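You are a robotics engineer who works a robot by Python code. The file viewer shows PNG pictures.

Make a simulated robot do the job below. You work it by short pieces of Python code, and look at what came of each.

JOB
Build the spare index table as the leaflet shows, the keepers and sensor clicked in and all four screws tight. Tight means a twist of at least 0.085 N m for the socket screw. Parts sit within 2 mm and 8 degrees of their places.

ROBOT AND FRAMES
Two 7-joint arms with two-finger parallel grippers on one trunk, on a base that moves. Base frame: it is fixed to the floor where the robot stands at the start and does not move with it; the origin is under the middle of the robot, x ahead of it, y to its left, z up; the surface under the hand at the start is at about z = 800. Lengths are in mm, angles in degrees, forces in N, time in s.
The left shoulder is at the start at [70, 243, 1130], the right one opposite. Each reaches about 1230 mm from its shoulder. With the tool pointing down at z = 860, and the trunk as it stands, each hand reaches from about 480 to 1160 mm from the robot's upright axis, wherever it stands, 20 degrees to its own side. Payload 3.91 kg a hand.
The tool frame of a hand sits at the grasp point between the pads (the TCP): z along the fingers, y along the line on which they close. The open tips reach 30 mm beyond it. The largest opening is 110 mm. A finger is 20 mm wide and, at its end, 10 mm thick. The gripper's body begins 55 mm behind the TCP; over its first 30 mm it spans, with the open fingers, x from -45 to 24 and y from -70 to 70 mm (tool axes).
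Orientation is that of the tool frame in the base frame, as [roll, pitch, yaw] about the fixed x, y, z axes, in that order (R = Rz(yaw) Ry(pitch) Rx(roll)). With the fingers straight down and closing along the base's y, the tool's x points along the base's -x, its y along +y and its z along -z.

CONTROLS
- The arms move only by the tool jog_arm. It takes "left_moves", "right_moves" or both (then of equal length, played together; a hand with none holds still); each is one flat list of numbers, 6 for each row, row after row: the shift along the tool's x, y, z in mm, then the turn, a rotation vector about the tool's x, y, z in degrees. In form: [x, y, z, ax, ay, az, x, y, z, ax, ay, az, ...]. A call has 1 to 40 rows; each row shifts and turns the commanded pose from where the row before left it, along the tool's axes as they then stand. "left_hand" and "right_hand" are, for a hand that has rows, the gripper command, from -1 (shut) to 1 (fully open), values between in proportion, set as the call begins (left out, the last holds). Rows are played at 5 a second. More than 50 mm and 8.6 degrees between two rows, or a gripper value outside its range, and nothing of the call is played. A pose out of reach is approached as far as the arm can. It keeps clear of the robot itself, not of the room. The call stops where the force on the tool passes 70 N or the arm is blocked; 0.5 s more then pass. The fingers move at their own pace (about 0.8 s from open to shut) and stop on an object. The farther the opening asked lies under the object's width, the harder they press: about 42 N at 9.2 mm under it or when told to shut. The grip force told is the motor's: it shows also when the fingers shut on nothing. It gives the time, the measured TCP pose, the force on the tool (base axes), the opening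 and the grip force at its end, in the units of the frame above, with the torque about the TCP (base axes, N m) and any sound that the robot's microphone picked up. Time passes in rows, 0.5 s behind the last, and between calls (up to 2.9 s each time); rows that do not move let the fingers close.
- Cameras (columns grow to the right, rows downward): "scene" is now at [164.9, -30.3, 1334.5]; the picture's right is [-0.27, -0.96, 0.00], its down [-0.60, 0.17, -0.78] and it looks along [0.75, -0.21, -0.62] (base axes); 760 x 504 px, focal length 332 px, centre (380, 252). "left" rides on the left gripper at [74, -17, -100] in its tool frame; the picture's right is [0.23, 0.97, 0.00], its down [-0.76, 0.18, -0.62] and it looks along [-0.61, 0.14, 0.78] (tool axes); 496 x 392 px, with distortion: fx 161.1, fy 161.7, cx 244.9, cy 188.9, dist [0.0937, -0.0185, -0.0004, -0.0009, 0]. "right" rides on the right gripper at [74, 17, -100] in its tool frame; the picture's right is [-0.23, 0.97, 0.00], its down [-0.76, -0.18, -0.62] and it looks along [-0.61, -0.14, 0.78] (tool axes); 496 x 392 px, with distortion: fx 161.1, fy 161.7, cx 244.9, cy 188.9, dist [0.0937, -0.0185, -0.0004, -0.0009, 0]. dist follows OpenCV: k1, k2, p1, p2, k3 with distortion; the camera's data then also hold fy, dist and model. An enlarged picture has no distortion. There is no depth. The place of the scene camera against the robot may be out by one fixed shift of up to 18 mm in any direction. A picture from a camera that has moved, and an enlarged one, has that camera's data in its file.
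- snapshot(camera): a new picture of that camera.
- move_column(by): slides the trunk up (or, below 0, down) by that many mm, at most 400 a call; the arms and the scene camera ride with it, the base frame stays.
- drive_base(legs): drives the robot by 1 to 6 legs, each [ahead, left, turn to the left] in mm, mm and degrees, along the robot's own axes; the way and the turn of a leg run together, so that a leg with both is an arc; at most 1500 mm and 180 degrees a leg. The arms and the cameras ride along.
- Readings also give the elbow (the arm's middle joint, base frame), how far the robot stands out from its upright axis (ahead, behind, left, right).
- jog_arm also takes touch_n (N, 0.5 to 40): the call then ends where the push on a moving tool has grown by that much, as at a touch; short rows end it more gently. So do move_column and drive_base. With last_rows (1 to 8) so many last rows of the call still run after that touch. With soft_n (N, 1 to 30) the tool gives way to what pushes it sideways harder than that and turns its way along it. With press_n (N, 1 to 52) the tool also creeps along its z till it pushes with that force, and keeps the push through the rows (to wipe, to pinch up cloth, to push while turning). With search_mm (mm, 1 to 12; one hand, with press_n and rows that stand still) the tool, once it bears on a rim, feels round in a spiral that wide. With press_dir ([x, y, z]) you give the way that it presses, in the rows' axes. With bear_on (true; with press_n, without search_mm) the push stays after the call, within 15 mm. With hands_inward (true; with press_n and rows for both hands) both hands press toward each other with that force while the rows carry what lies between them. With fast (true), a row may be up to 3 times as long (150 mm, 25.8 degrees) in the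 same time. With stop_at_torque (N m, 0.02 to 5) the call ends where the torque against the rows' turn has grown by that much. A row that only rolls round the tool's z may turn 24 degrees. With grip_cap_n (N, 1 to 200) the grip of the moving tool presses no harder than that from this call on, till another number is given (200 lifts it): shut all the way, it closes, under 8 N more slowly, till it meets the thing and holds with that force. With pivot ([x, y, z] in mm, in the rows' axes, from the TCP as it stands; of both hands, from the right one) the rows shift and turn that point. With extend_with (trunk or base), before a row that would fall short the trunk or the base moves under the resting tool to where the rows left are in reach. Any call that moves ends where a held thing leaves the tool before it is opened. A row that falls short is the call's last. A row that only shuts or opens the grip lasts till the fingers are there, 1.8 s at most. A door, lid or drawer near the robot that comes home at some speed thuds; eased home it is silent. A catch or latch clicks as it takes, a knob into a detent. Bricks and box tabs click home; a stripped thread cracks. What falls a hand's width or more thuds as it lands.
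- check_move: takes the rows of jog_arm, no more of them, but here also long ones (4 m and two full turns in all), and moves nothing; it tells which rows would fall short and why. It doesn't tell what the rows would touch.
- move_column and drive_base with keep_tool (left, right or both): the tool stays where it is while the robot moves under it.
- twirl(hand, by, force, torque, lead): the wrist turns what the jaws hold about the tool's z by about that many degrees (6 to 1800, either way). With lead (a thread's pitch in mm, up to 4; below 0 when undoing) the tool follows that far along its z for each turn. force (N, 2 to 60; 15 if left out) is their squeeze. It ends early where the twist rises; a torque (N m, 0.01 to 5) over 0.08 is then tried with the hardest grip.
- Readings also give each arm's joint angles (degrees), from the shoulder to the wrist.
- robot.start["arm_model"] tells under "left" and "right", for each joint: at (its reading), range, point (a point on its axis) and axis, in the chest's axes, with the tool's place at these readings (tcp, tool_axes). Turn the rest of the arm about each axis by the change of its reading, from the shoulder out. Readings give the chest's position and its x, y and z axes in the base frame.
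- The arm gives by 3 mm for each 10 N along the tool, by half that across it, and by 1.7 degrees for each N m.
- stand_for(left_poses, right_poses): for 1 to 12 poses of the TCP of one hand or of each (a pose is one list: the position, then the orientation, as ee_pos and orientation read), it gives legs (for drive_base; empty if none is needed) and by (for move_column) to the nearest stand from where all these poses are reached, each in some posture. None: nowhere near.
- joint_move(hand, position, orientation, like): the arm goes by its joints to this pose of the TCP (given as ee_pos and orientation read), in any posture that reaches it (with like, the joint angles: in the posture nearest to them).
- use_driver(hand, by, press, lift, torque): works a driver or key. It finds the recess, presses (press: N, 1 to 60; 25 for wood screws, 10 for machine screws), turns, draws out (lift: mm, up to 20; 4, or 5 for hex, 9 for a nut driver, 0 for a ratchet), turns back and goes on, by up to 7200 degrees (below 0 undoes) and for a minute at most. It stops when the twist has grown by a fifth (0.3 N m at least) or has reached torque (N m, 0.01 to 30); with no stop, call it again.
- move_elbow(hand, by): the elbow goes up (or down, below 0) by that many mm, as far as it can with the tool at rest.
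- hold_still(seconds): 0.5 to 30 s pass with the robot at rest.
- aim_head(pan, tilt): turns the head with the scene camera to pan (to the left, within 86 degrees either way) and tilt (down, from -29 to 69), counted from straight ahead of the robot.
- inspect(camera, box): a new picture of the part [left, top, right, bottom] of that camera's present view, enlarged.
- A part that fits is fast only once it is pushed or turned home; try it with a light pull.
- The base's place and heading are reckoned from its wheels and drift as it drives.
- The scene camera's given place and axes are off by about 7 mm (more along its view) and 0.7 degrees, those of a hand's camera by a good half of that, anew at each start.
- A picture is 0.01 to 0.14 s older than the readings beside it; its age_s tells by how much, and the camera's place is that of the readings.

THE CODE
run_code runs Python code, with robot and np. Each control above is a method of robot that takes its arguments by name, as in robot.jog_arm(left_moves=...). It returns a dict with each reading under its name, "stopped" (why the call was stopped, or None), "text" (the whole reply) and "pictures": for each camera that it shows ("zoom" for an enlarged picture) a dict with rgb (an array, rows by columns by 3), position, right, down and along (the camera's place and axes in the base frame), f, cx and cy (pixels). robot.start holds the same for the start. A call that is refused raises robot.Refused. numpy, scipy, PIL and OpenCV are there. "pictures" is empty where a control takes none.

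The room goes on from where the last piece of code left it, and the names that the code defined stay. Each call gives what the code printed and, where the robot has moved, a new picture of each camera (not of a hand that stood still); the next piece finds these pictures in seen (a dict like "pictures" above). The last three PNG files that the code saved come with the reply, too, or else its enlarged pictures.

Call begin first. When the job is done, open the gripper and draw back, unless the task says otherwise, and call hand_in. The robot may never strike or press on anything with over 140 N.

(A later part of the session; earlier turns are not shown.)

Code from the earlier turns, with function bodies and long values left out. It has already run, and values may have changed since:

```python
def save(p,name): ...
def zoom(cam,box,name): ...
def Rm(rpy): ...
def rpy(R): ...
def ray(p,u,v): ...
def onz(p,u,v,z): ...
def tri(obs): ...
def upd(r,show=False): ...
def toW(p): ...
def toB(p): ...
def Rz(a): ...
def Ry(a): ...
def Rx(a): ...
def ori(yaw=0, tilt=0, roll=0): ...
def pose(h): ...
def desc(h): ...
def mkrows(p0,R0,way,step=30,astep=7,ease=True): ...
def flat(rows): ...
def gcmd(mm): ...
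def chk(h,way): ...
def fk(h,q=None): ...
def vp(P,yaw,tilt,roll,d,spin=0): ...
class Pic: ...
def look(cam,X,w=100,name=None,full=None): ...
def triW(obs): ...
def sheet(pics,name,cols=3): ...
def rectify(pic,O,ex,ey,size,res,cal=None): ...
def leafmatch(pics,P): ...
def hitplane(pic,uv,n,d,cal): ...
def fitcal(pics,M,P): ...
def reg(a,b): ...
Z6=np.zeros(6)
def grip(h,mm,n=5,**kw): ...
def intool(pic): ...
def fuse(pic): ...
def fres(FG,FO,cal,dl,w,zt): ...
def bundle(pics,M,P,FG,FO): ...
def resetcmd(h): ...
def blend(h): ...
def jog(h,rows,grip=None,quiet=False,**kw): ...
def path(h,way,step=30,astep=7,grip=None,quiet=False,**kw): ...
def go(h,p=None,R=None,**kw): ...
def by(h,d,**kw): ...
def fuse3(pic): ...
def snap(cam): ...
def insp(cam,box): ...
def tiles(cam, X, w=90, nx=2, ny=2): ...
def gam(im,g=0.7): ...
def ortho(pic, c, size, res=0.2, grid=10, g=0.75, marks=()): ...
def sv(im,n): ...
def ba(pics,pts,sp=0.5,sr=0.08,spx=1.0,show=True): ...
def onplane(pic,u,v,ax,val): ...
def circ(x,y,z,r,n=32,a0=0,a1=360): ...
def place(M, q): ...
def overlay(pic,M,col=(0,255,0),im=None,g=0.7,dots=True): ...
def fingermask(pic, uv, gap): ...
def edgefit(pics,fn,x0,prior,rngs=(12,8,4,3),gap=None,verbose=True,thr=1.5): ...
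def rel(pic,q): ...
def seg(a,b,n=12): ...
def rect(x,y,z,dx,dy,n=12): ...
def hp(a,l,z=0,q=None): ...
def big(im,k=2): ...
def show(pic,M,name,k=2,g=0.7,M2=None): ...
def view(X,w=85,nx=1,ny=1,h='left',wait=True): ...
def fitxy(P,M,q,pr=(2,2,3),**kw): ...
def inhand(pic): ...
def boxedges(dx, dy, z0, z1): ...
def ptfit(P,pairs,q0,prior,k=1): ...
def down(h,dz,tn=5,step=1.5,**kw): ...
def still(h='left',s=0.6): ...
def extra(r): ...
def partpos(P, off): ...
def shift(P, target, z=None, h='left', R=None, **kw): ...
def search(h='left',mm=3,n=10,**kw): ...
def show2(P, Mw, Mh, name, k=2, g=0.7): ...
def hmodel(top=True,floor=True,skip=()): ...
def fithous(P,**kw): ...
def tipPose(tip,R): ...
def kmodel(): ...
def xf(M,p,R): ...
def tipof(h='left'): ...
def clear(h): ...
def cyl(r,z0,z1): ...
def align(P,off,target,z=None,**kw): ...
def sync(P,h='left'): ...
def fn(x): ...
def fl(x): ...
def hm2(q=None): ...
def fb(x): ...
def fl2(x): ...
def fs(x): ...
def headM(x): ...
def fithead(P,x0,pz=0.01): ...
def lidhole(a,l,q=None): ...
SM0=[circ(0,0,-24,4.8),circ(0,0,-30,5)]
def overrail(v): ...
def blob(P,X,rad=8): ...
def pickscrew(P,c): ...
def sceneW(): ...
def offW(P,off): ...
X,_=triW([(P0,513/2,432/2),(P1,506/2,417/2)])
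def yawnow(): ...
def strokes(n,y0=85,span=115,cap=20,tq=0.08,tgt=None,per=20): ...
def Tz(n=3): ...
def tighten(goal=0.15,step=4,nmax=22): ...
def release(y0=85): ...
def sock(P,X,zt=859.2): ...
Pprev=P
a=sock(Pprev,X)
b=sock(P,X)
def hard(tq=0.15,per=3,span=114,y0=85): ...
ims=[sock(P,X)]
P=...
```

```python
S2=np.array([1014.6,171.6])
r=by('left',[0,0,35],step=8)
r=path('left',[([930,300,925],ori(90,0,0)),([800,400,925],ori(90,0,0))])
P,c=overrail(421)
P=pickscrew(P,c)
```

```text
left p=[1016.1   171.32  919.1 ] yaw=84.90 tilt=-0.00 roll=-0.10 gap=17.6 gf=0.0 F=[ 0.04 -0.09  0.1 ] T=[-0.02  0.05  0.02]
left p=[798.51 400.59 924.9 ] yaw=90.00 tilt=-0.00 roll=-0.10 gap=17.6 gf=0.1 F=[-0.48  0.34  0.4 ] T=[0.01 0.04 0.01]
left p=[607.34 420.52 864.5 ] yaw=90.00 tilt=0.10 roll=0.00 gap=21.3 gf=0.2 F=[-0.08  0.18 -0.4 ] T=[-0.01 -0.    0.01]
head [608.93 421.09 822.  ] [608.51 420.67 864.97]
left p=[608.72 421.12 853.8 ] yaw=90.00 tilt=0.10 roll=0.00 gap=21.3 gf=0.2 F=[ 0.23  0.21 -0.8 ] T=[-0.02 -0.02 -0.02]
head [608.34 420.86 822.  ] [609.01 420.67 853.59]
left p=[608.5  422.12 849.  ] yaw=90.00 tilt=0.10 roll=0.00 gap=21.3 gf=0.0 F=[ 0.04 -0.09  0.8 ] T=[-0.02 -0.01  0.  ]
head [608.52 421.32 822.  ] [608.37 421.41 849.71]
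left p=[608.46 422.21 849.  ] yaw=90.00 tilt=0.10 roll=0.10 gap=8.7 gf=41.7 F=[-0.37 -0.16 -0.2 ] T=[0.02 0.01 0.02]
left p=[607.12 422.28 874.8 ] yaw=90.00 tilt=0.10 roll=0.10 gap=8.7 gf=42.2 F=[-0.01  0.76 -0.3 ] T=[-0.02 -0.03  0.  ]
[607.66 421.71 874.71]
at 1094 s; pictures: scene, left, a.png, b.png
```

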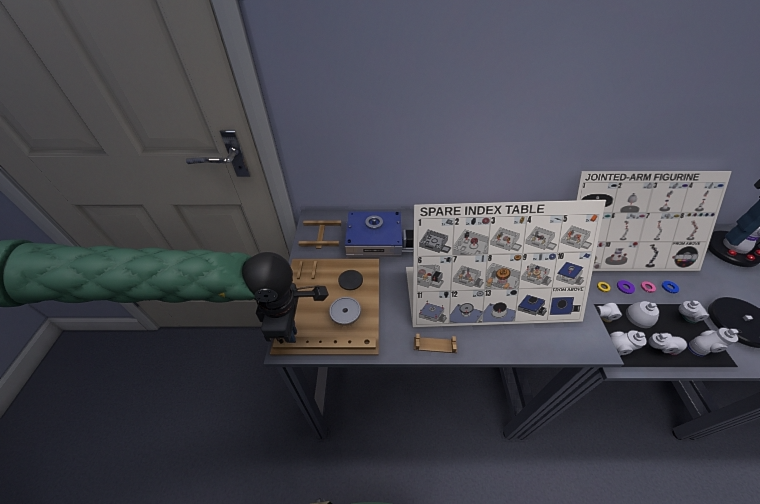

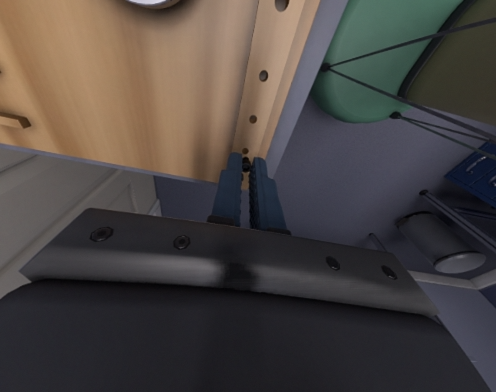

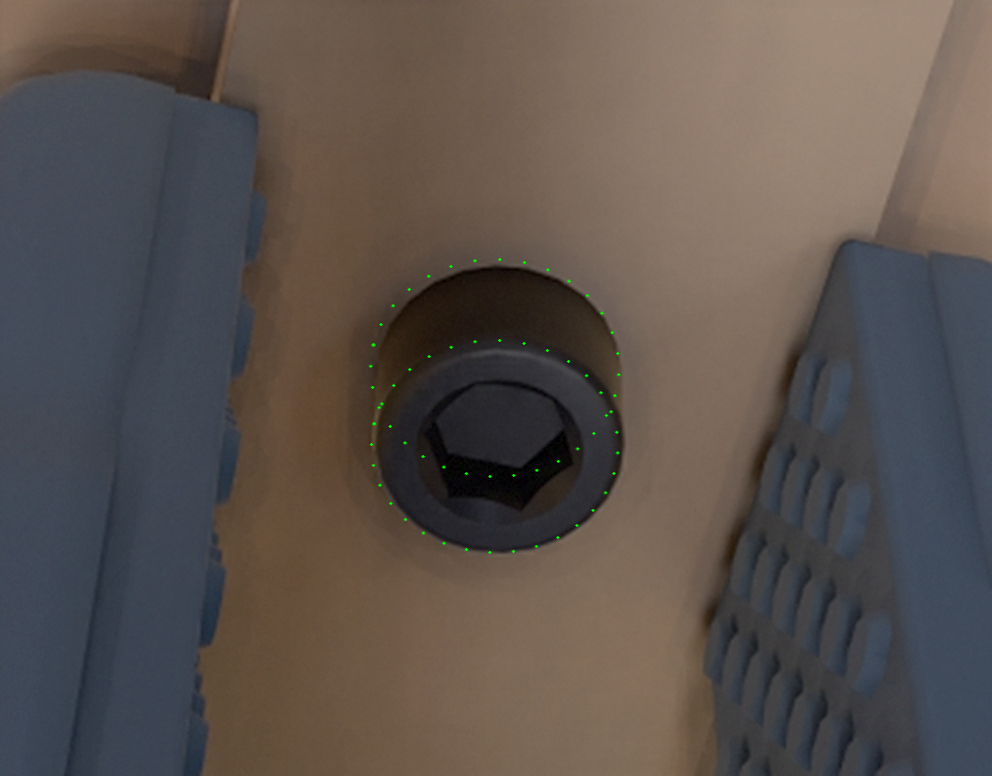

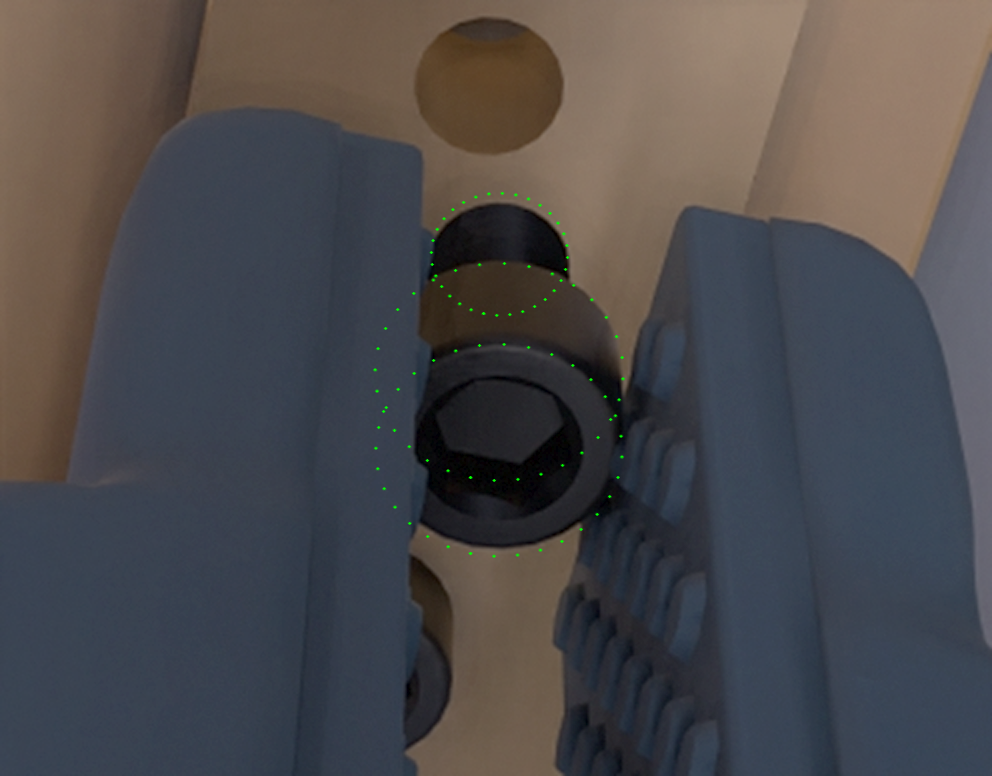

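```python
hl=np.array([1015.8,311.8,853.0])
sync(P)
way=[([620,420,925],ori(90,0,0)),([hl[0]-15,hl[1],920],ori(85,0,0))]
r=path('left',way)
r=go('left',[hl[0],hl[1]-0.3,901],ori(85,0,0),step=4,touch_n=6)
P=view(hl+[0,0,8],45,1,1,'left'); print(P.tool[0])
OFF=(-0.2,0.0)
SM=[circ(*OFF,-24.7,4.8),circ(*OFF,-30.7,5),circ(*OFF,-39.7,2.9)]
show2(P,[circ(*hl,3.3)],SM,'a.png',k=2)
print(clear('left'))
```

```text
left p=[1001.92  311.68  921.1 ] yaw=85.30 tilt=-0.00 roll=-0.30 gap=8.7 gf=41.9 F=[-0.11 -0.49  0.  ] T=[-0.01  0.01  0.05]
left p=[1016.06  310.77  901.7 ] yaw=84.80 tilt=-0.00 roll=-0.10 gap=8.7 gf=42.2 F=[ 0.19  0.3  -0.5 ] T=[ 0.07 -0.   -0.01]
[1016.12  310.65  901.65]
([(544, 0.99), (256, 0.96), (254, 0.19)], array([ 665.,  657., 1218.]), array([1008.,  311., 1100.]))
at 1100 s; pictures: scene, left, a.png
```

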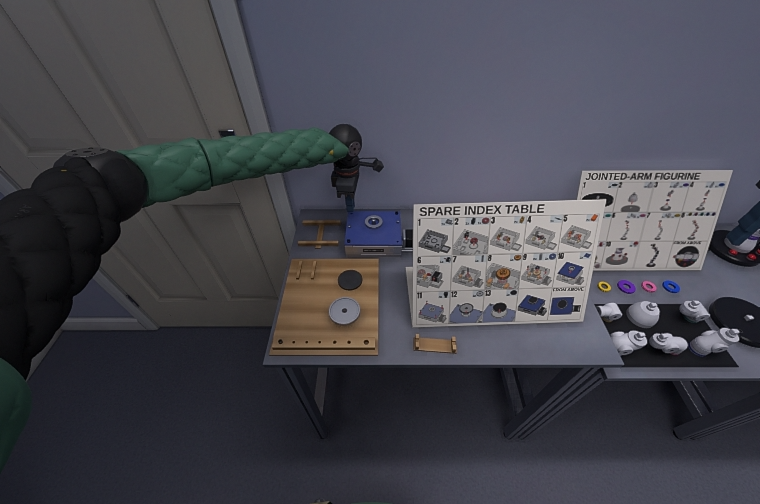

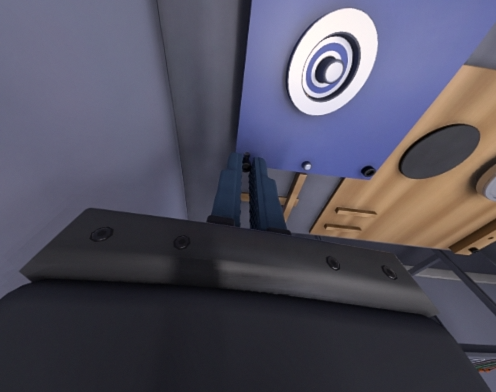

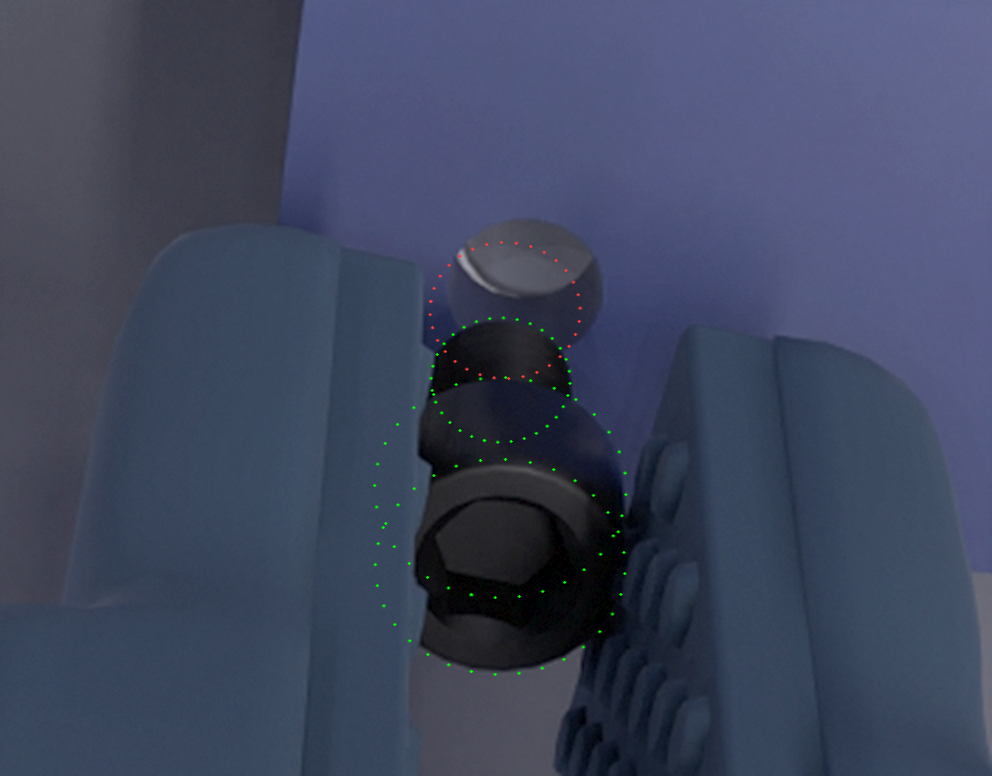

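```python
c=P.onz(526/2,288/2,853.0); print(c)
r=shift(P,c[:2]-offW(P,OFF)+np.array([0,-0.3]),z=895)
P=view(c+[0,0,8],45,1,1,'left'); print(P.tool[0])
show2(P,[circ(*c,3.3)],SM,'a.png',k=2)
```

```text
[1015.01  310.59  853.  ]
left p=[1014.34  311.22  893.9 ] yaw=84.80 tilt=-0.00 roll=-0.10 gap=8.7 gf=42.3 F=[-0.33 -0.25 -0.2 ] T=[-0.01 -0.01 -0.01]
[1014.81  310.56  894.91]
at 1102 s; pictures: scene, left, a.png
```

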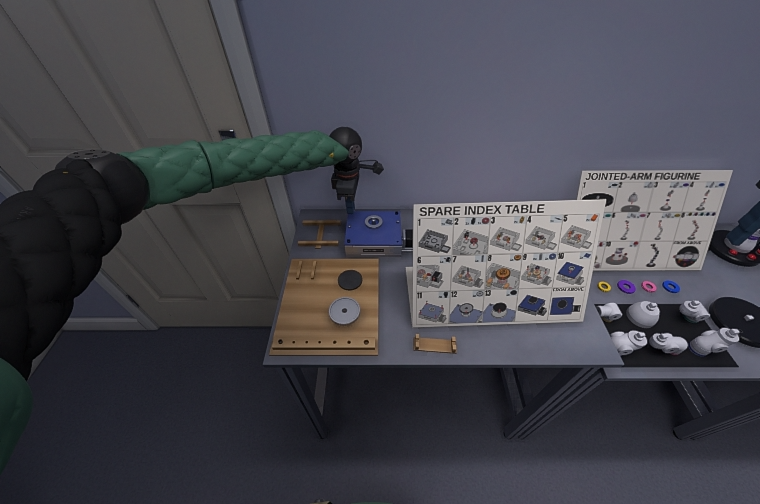

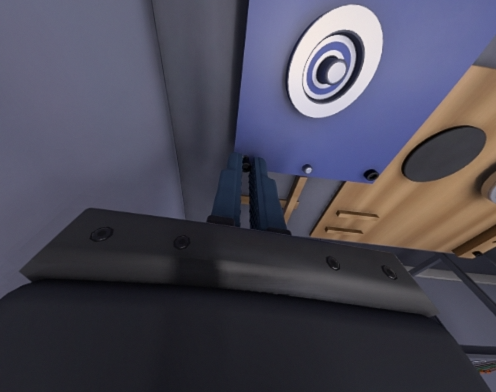

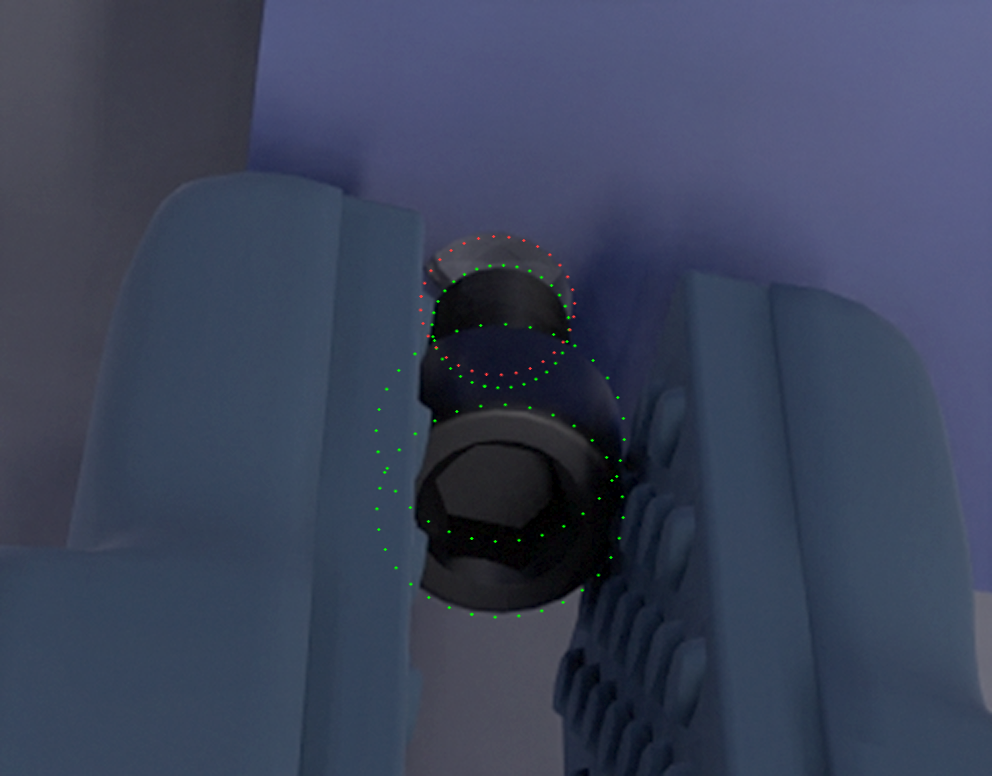

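```python
def startscrew(c,y0=85,span=115.2):
    r=down('left',10,tn=4,step=0.8)
    P=view(c+[0,0,8],45,1,1,'left'); print(P.tool[0])
    if P.tool[0][2]>890.3:
        show2(P,[circ(*c,3.3)],SM,'a.png',k=2); print('NOT IN'); return P,P
    r=jog('left',[Z6]*2+[[0,0,0,0,0,span/8]]*8+[Z6]*2,None,press_n=4)
    r=jog('left',[Z6]*3,gcmd(18)); resetcmd('left')
    P0=view(c+[0,0,8],45,1,1,'left'); print(P0.tool[0])
    r=jog('left',[[0,0,0,0,0,-span/5]]*5)
    P1=view(c+[0,0,8],45,1,1,'left'); print(P1.tool[0])
    for p_,n_ in ((P0,'a'),(P1,'b')): show2(p_,[circ(c[0],c[1],863.2,4.8)],SM0,n_+'.png',k=2,g=0.5)
    return P0,P1
P0,P1=startscrew(c)
```

```text
>> stopped in row 10 (left hand): the force on the tool changed by as much as was asked; the commanded pose now lies on the row's line, as far along as the tool got | 
left p=[1015.37  310.36  887.2 ] yaw=84.80 tilt=-0.00 roll=-0.10 gap=8.7 gf=42.0 F=[ 0.42 -0.47 -0.8 ] T=[-0.01  0.05  0.01]
[1015.06  310.45  887.74]
left p=[1015.46  310.4   886.8 ] yaw=-30.30 tilt=0.20 roll=-0.30 gap=8.7 gf=41.0 F=[-1.35 -1.9   3.9 ] T=[-0.01  0.06 -0.03]
left p=[1015.65  310.48  887.2 ] yaw=-30.30 tilt=0.10 roll=-0.10 gap=17.6 gf=0.1 F=[ 0.   0.  -0.6] T=[0.01 0.01 0.  ]
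[1015.57  310.11  888.01]
left p=[1015.02  309.66  885.2 ] yaw=85.00 tilt=0.10 roll=-0.20 gap=17.6 gf=0.0 F=[ 0.05  0.89 -0.4 ] T=[-0.03 -0.   -0.01]
[1015.07  309.95  885.21]
at 1111 s; pictures: scene, left, a.png, b.png
```

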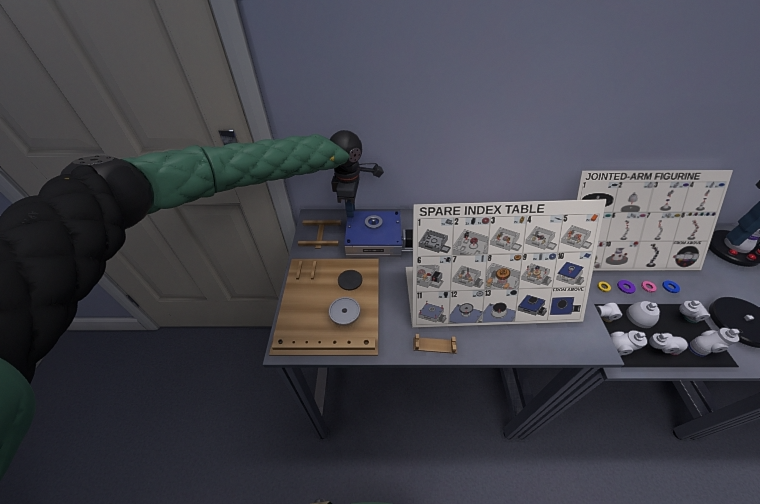

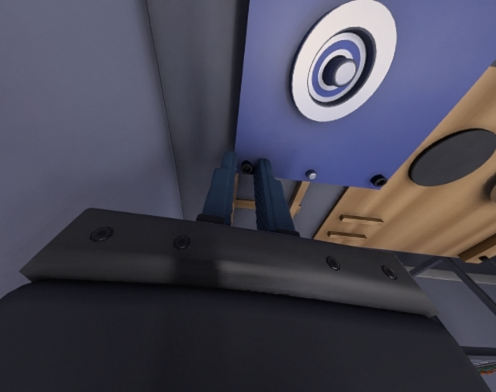

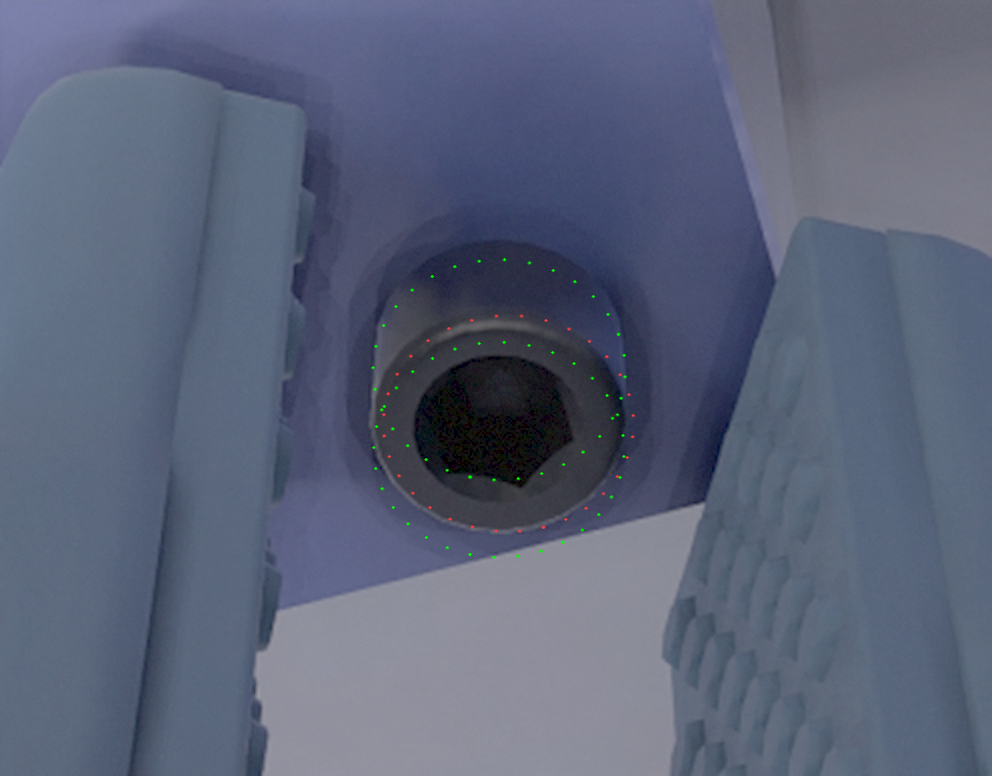

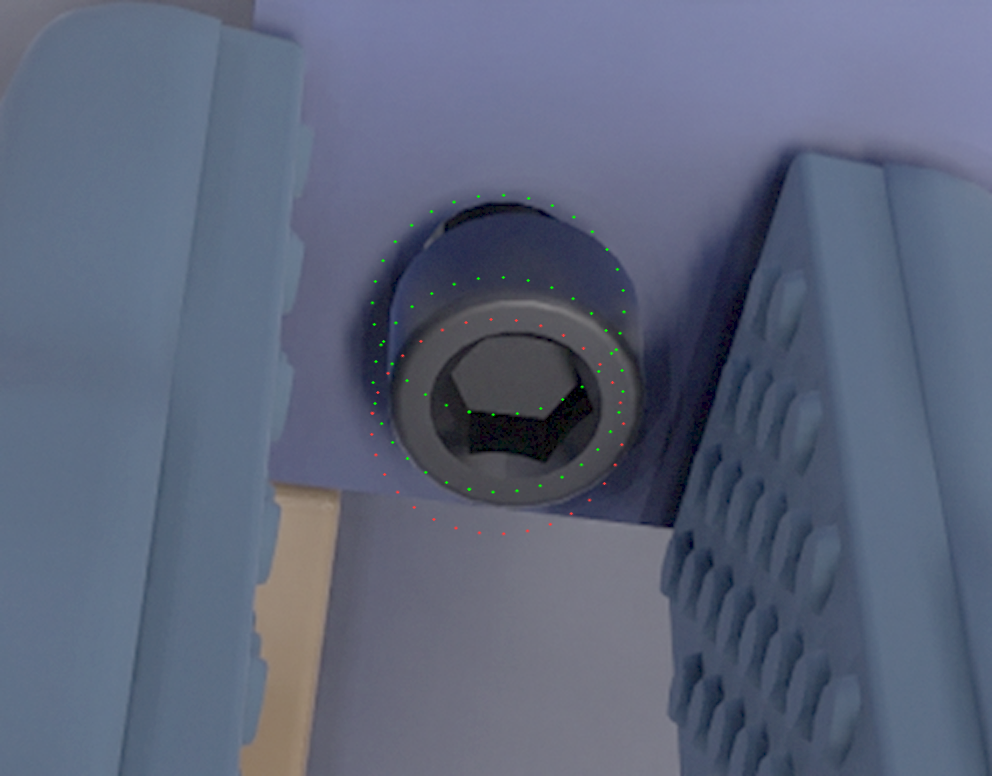

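```python
X,_=triW([(P0,498/2,426/2),(P1,516/2,403/2)]); print(X)
def runin(X,y0=85,span=115):
    tot=0
    for b in range(8):
        P=view([X[0],X[1],860],45,1,1,'left')
        zt=max(884.6,887.0-tot/360)
        e=np.array([X[0],X[1],zt])-P.tool[0]; print('err',e)
        if np.abs(e).max()>0.5: by('left',e,quiet=True) if False else jog('left',[list(P.tool[1].T@e)+[0,0,0]],None,quiet=True)
        t,st=strokes(2,y0=y0,span=span); tot+=t
        if st: break
    print('TOTAL',tot)
    P=view([X[0],X[1],858],45,1,1,'left'); print(P.tool[0])
    show2(P,[circ(X[0],X[1],859.2,4.8)],SM0,'a.png',k=2,g=0.5)
    return P
X3=np.array([1014.9,310.0,863])
P=runin(X3)
```

```text
[1014.73  309.92  862.9 ]
err [-0.22 -0.    1.69]
0 turn 115 p=[1015.45  310.18  887.8 ] yaw=-30.20 tilt=-0.10 roll=-0.30 gap=9.1 gf=22.8 F=[-0.31 -0.79  0.3 ] T=[ 0.02 -0.   -0.02] 
1 turn 115 p=[1014.04  310.65  887.6 ] yaw=-29.90 tilt=0.10 roll=-0.20 gap=8.7 gf=23.3 F=[-0.35 -0.7   0.6 ] T=[-0.02 -0.01 -0.01] 
total 230.1
err [-0.17 -0.12 -1.43]
0 turn 115 p=[1014.87  309.27  886.3 ] yaw=-30.20 tilt=0.50 roll=-0.20 gap=8.8 gf=21.0 F=[3.33 0.36 0.4 ] T=[ 0.03 -0.04 -0.02] 
1 turn 116 p=[1014.91  310.16  885.5 ] yaw=-30.60 tilt=0.20 roll=0.00 gap=8.5 gf=29.8 F=[ 3.49 -0.99 -0.2 ] T=[-0.03 -0.07  0.01] 
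total 230.79999999999998
err [ 0.87  0.26 -0.67]
0 turn 115 p=[1015.72  309.31  884.8 ] yaw=-29.70 tilt=0.30 roll=0.00 gap=8.7 gf=23.6 F=[-0.64 -1.04  0.3 ] T=[-0.09  0.03  0.05] 
1 turn 115 p=[1016.46  309.86  883.5 ] yaw=-30.30 tilt=-0.00 roll=-0.20 gap=8.4 gf=23.9 F=[ 0.22 -3.5   0.  ] T=[-0.11 -0.    0.  ] 
total 230.0
err [-0.44 -0.15  0.02]
0 turn 115 p=[1016.48  310.08  884.3 ] yaw=-30.20 tilt=-0.00 roll=-0.40 gap=8.8 gf=26.4 F=[ 0.58 -2.58  0.6 ] T=[-0.05  0.07  0.05] 
1 turn 115 p=[1015.23  309.43  884.8 ] yaw=-30.00 tilt=0.10 roll=-0.40 gap=9.2 gf=19.1 F=[ 0.1  -3.23 -1.  ] T=[-0.06 -0.05  0.04] 
total 230.2
err [-1.57 -0.83 -0.9 ]
0 turn 115 p=[1014.33  310.23  883.7 ] yaw=-30.30 tilt=0.20 roll=-0.20 gap=9.1 gf=24.2 F=[4.94 1.18 0.4 ] T=[-0.02 -0.1   0.04] 
1 turn 115 p=[1013.99  312.27  882.7 ] yaw=-29.60 tilt=-0.00 roll=-0.20 gap=8.7 gf=22.5 F=[1.03 2.63 0.4 ] T=[ 0.07 -0.01  0.02] 
total 229.90000000000003
err [1.25 0.73 0.45]
0 turn 115 p=[1014.75  311.29  885.  ] yaw=-29.60 tilt=-0.00 roll=-0.30 gap=8.8 gf=23.8 F=[-0.15 -0.4  -0.1 ] T=[-0.01  0.04  0.01] 
  >> stopped in row 6 (left hand): the torque grew by the amount asked; the commanded pose is now the measured one | 
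1 turn 108 p=[1014.63  310.8   883.5 ] yaw=-23.20 tilt=-0.10 roll=-0.30 gap=8.3 gf=22.8 F=[-0.16 -1.38 -0.3 ] T=[-0.03  0.01  0.01] STOP
stopped in row 6 (left hand): the torque grew by the amount asked; the commanded pose is now the measured one
total 222.80000000000004
TOTAL 1373.8
[1014.18  309.8   884.9 ]
at 1177 s; pictures: scene, a.png
```

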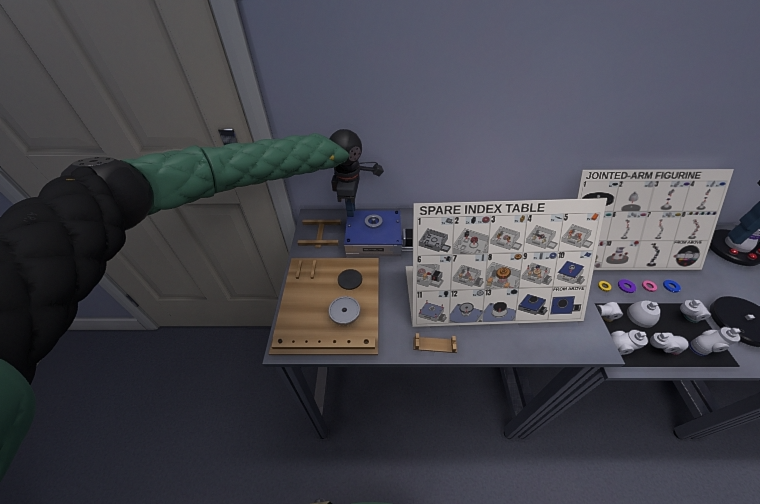

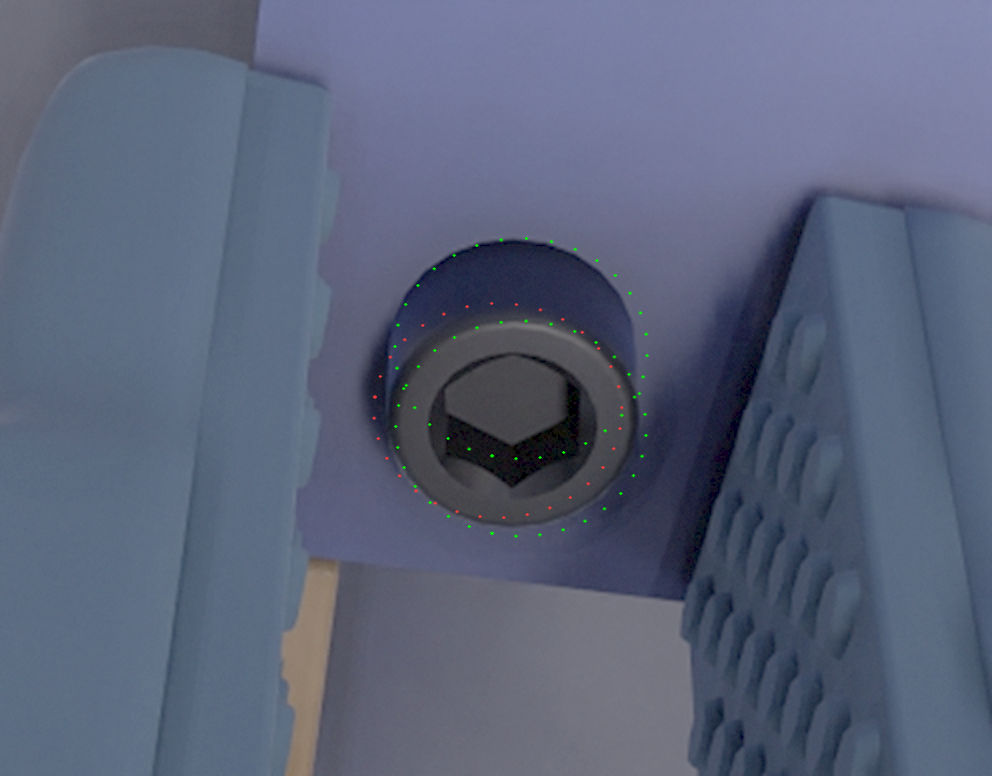

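```python
def finish(X,tqs=(0.2,0.25,0.25,0.25,0.17),y0=85,span=114):
    P=view([X[0],X[1],858],25,1,1,'left'); ims=[sock(P,X)]
    for tq in tqs:
        e=np.array([X[0],X[1],884.3])-P.tool[0]
        if np.abs(e).max()>0.6: jog('left',[list(P.tool[1].T@(0.8*e))+[0,0,0]],None,quiet=True)
        hard(tq,y0=y0,span=span)
        P=view([X[0],X[1],858],25,1,1,'left'); ims.append(sock(P,X))
    sheet([gam(i,0.7)[40:-40,40:-40] for i in ims],'a.png',3)
    return P
X3=np.array([1014.5,310.2,859])
P=finish(X3)
```

```text
tq 0.2 turned 114 p=[1015.42  310.49  884.8 ] yaw=-28.90 tilt=0.20 roll=-0.70 gap=8.9 gf=42.2 F=[-1.16  0.91  1.5 ] T=[0.01 0.03 0.09] | None None
tq 0.25 turned 114 p=[1015.09  311.    884.2 ] yaw=-28.90 tilt=-0.10 roll=-0.30 gap=9.0 gf=41.9 F=[0.16 2.14 0.6 ] T=[ 0.1  -0.    0.04] | None None
tq 0.25 turned 114 p=[1014.4   310.59  883.9 ] yaw=-28.80 tilt=0.10 roll=-0.40 gap=8.6 gf=41.9 F=[-0.38  4.86  0.  ] T=[ 0.07 -0.04  0.09] | None None
tq 0.25 turned 114 p=[1013.13  311.24  883.7 ] yaw=-28.80 tilt=-0.10 roll=-0.40 gap=8.2 gf=41.9 F=[0.12 3.98 1.2 ] T=[0.07 0.04 0.16] | None None
  >> stopped in row 18 (left hand): the torque grew by the amount asked; the commanded pose is now the measured one | 
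tq 0.17 turned 52 p=[1014.9   309.94  884.4 ] yaw=33.20 tilt=-0.50 roll=-0.10 gap=8.5 gf=42.0 F=[ 0.25 -0.33  0.5 ] T=[-0.02  0.08 -0.03] | stopped in row 18 (left hand): the torque grew by the amount asked; the commanded pose is now the measured one None
at 1251 s; pictures: scene, a.png
```

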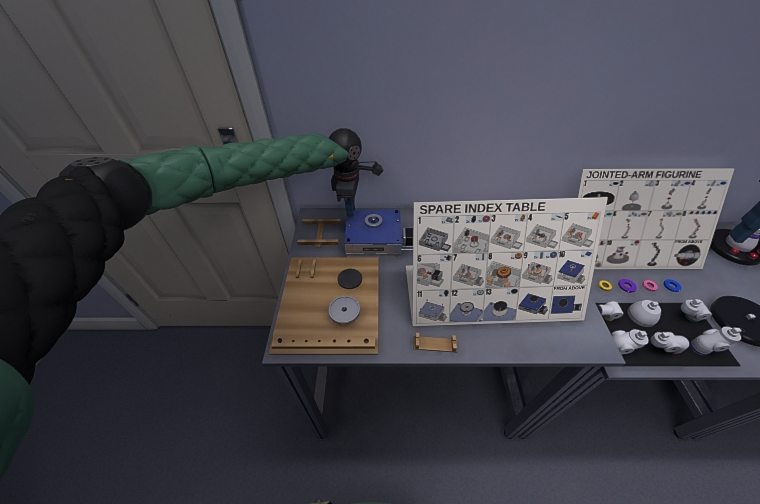

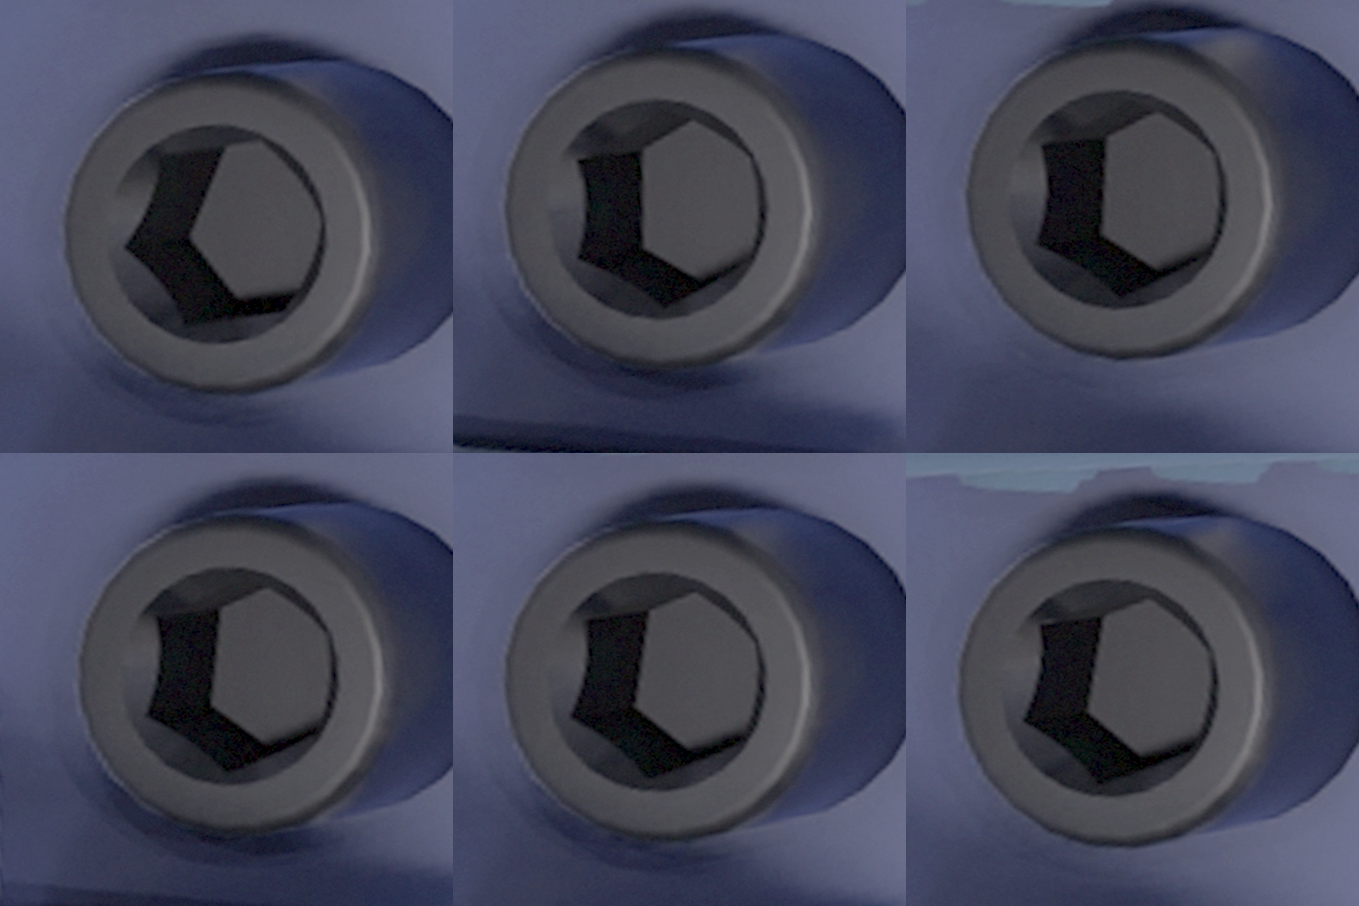

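```python
r=by('left',[0,0,35],step=8)
r=path('left',[([930,360,925],ori(90,0,0)),([800,430,925],ori(90,0,0))])
P,c=overrail(451.3)
P=pickscrew(P,c)
```

```text
left p=[1013.71  311.16  920.5 ] yaw=84.80 tilt=-0.40 roll=0.40 gap=16.6 gf=0.1 F=[ 0.46 -0.56 -0.7 ] T=[-0.03  0.02  0.  ]
left p=[801.08 429.43 923.5 ] yaw=90.00 tilt=-0.00 roll=-0.20 gap=16.6 gf=0.0 F=[ 0.18  0.84 -1.4 ] T=[-0.02 -0.02 -0.01]
left p=[608.49 452.12 864.1 ] yaw=90.00 tilt=-0.00 roll=-0.10 gap=21.5 gf=0.0 F=[ 0.62  0.82 -0.4 ] T=[-0.03 -0.01  0.03]
head [608.74 450.5  822.  ] [608.7  451.5  865.39]
left p=[609.74 450.49 851.6 ] yaw=90.00 tilt=0.10 roll=-0.10 gap=21.5 gf=0.0 F=[-0.29  0.42  0.3 ] T=[ 0.01  0.   -0.03]
head [609.22 450.65 822.  ] [609.29 450.12 853.27]
left p=[609.05 450.08 850.  ] yaw=90.00 tilt=-0.00 roll=-0.10 gap=21.5 gf=0.0 F=[-0.85 -0.81  0.1 ] T=[-0.    0.01  0.02]
head [608.84 450.65 822.  ] [608.93 450.29 850.08]
left p=[609.02 450.39 850.  ] yaw=90.00 tilt=0.10 roll=-0.00 gap=8.7 gf=42.6 F=[-0.14  0.81 -0.4 ] T=[ 0.   -0.01 -0.01]
left p=[608.69 449.92 874.5 ] yaw=90.00 tilt=0.10 roll=-0.00 gap=8.7 gf=41.9 F=[0.02 0.45 1.2 ] T=[-0.02 -0.02 -0.03]
[608.82 450.17 874.68]
at 1265 s; pictures: scene, left, a.png, b.png
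```

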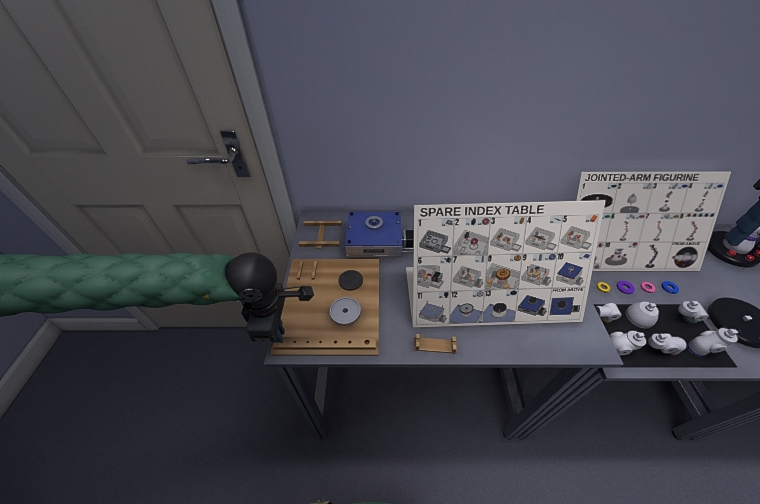

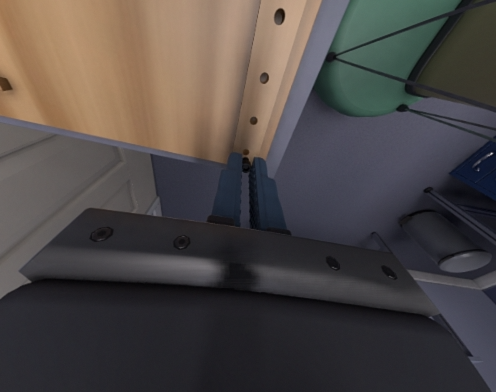

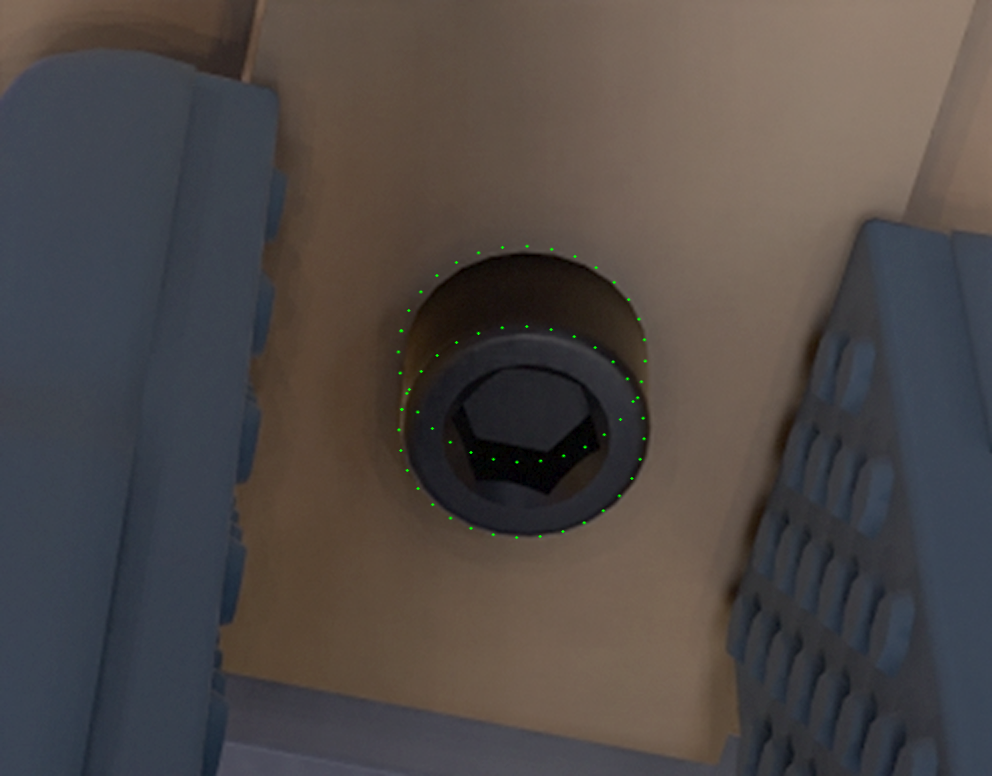

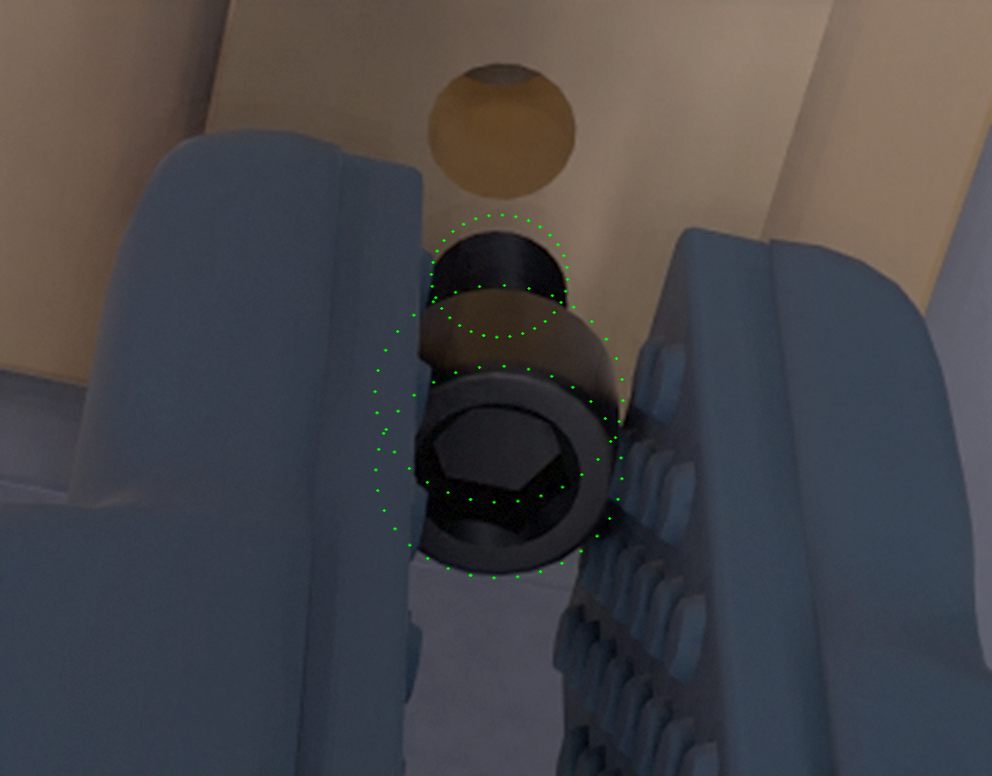

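```python
hl=np.array([895.8,171.8,853.0])
sync(P)
way=[([620,450,925],ori(90,0,0)),([900,330,925],ori(120,0,0)),([905,260,920],ori(210,0,0))]
print(chk('left',way+[([hl[0],hl[1],885],ori(210,0,0)),([hl[0],hl[1],885],ori(95,0,0))]))
r=path('left',way)
print(clear('left'))
r=go('left',[900,205,910],ori(210,0,0),step=8,touch_n=8)
print(clear('left'))
```

```text
every row is in reach
left p=[904.52 260.84 919.6 ] yaw=-150.00 tilt=-0.20 roll=-0.10 gap=8.7 gf=41.3 F=[-0.04  0.09  0.1 ] T=[ 0.01 -0.02  0.05]
([(563, 0.95), (148, 1.0), (138, 0.29)], array([ 631.,  683., 1155.]), array([ 896.,  260., 1117.]))
left p=[900.8  203.67 909.5 ] yaw=-150.00 tilt=-0.20 roll=-0.10 gap=8.7 gf=41.9 F=[ 0.6   0.37 -0.3 ] T=[-0.02  0.02  0.03]
([(516, 1.0), (106, 1.0), (98, 0.25)], array([ 646.,  638., 1147.]), array([ 892.,  204., 1110.]))
at 1274 s; pictures: scene, left
```

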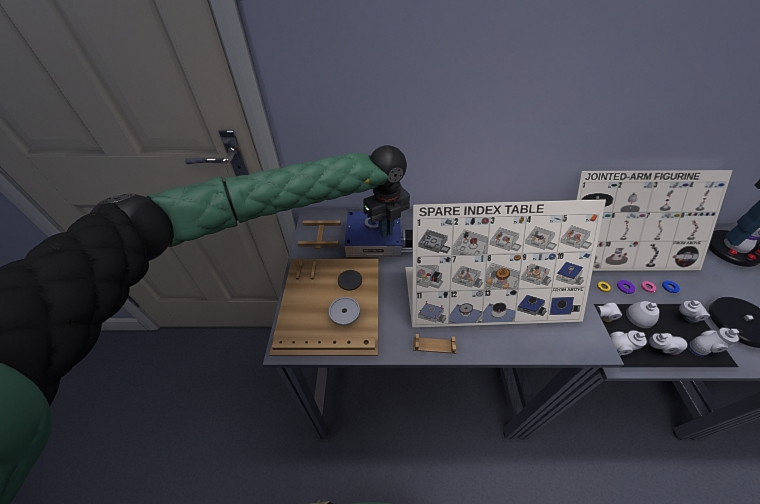

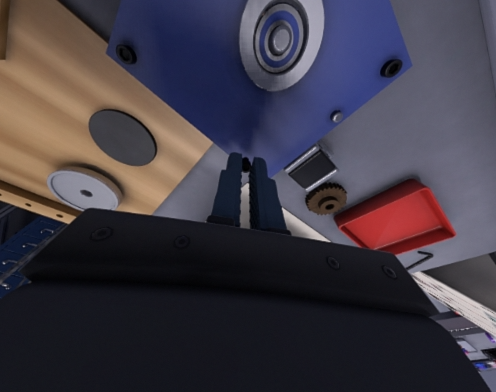

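```python
r=go('left',[hl[0],hl[1],901],ori(210,0,0),step=4,touch_n=5)
print(clear('left'))
P=view(hl+[0,0,8],45,1,1,'left'); print(P.tool[0])
OFF=(0.2,-0.1)
SM=[circ(*OFF,-24.7,4.8),circ(*OFF,-30.7,5),circ(*OFF,-39.7,2.9)]
show2(P,[circ(*hl,3.3)],SM,'a.png',k=2,g=0.55)
```

```text
left p=[895.75 171.02 902.2 ] yaw=-150.00 tilt=0.20 roll=0.30 gap=8.7 gf=42.3 F=[ 0.47  0.42 -0.6 ] T=[0.02 0.01 0.05]
([(489, 1.0), (85, 0.99), (81, 0.15)], array([ 651.,  612., 1139.]), array([ 889.,  173., 1102.]))
[896.13 171.11 902.08]
at 1277 s; pictures: scene, left, a.png
```

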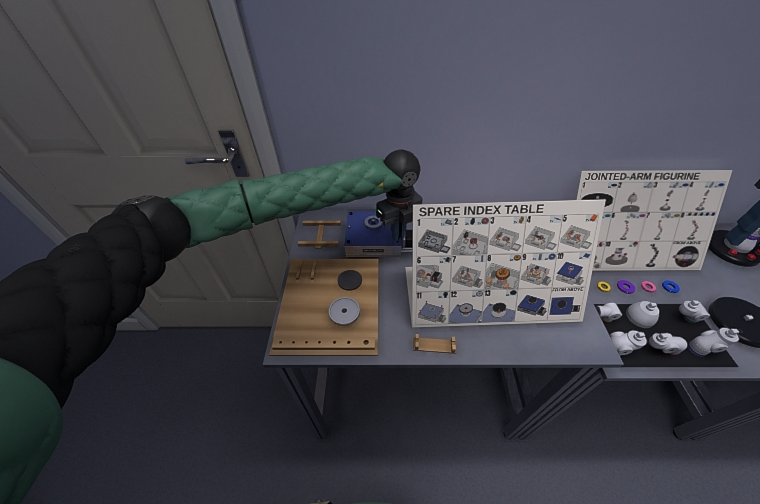

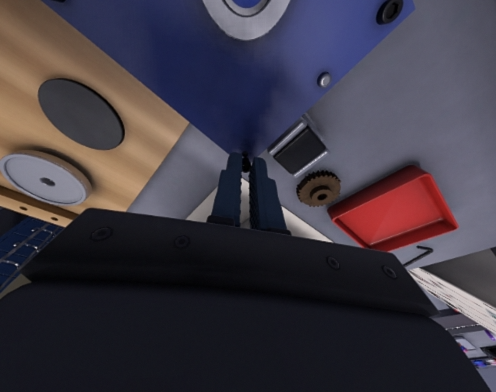

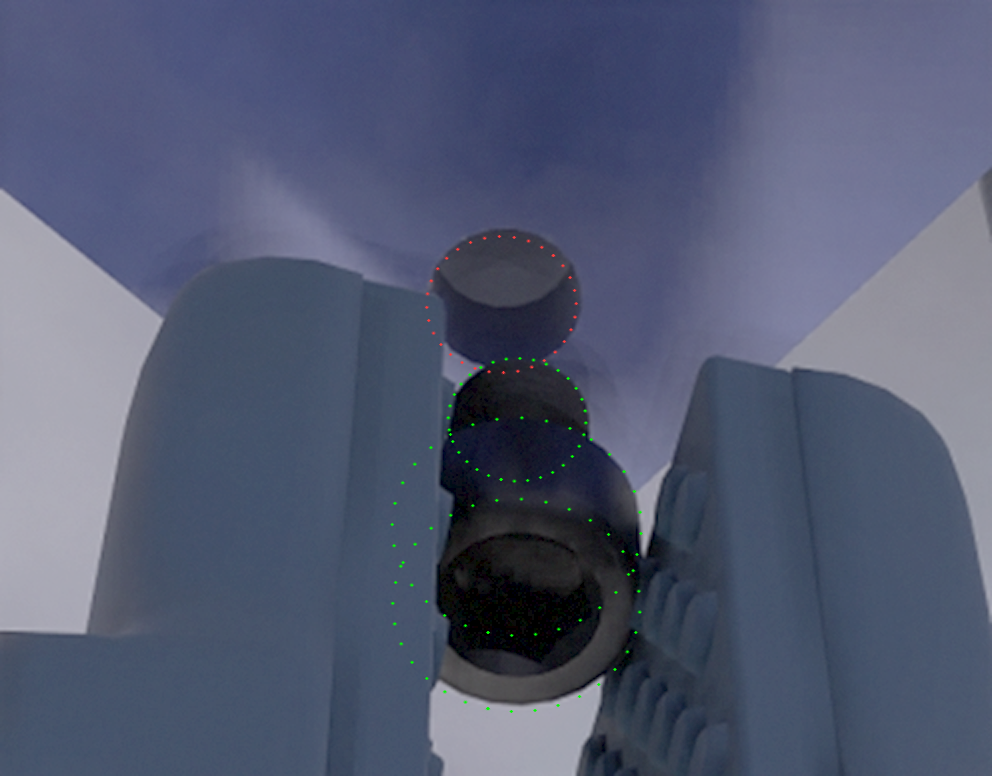

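```python
c=P.onz(505/2,298/2,853.0); print(c)
r=shift(P,c[:2]-offW(P,(OFF[0]+0.2,OFF[1])),z=895)
P=view(c+[0,0,8],45,1,1,'left'); print(P.tool[0])
show2(P,[circ(*c,3.3)],SM,'a.png',k=2,g=0.55)
```

```text
[896.17 171.87 853.  ]
left p=[895.8  172.89 896.9 ] yaw=-150.00 tilt=0.20 roll=0.30 gap=8.7 gf=41.9 F=[ 0.22 -0.01  0.2 ] T=[ 0.03 -0.01  0.03]
[896.05 172.54 896.26]
at 1278 s; pictures: scene, left, a.png
```

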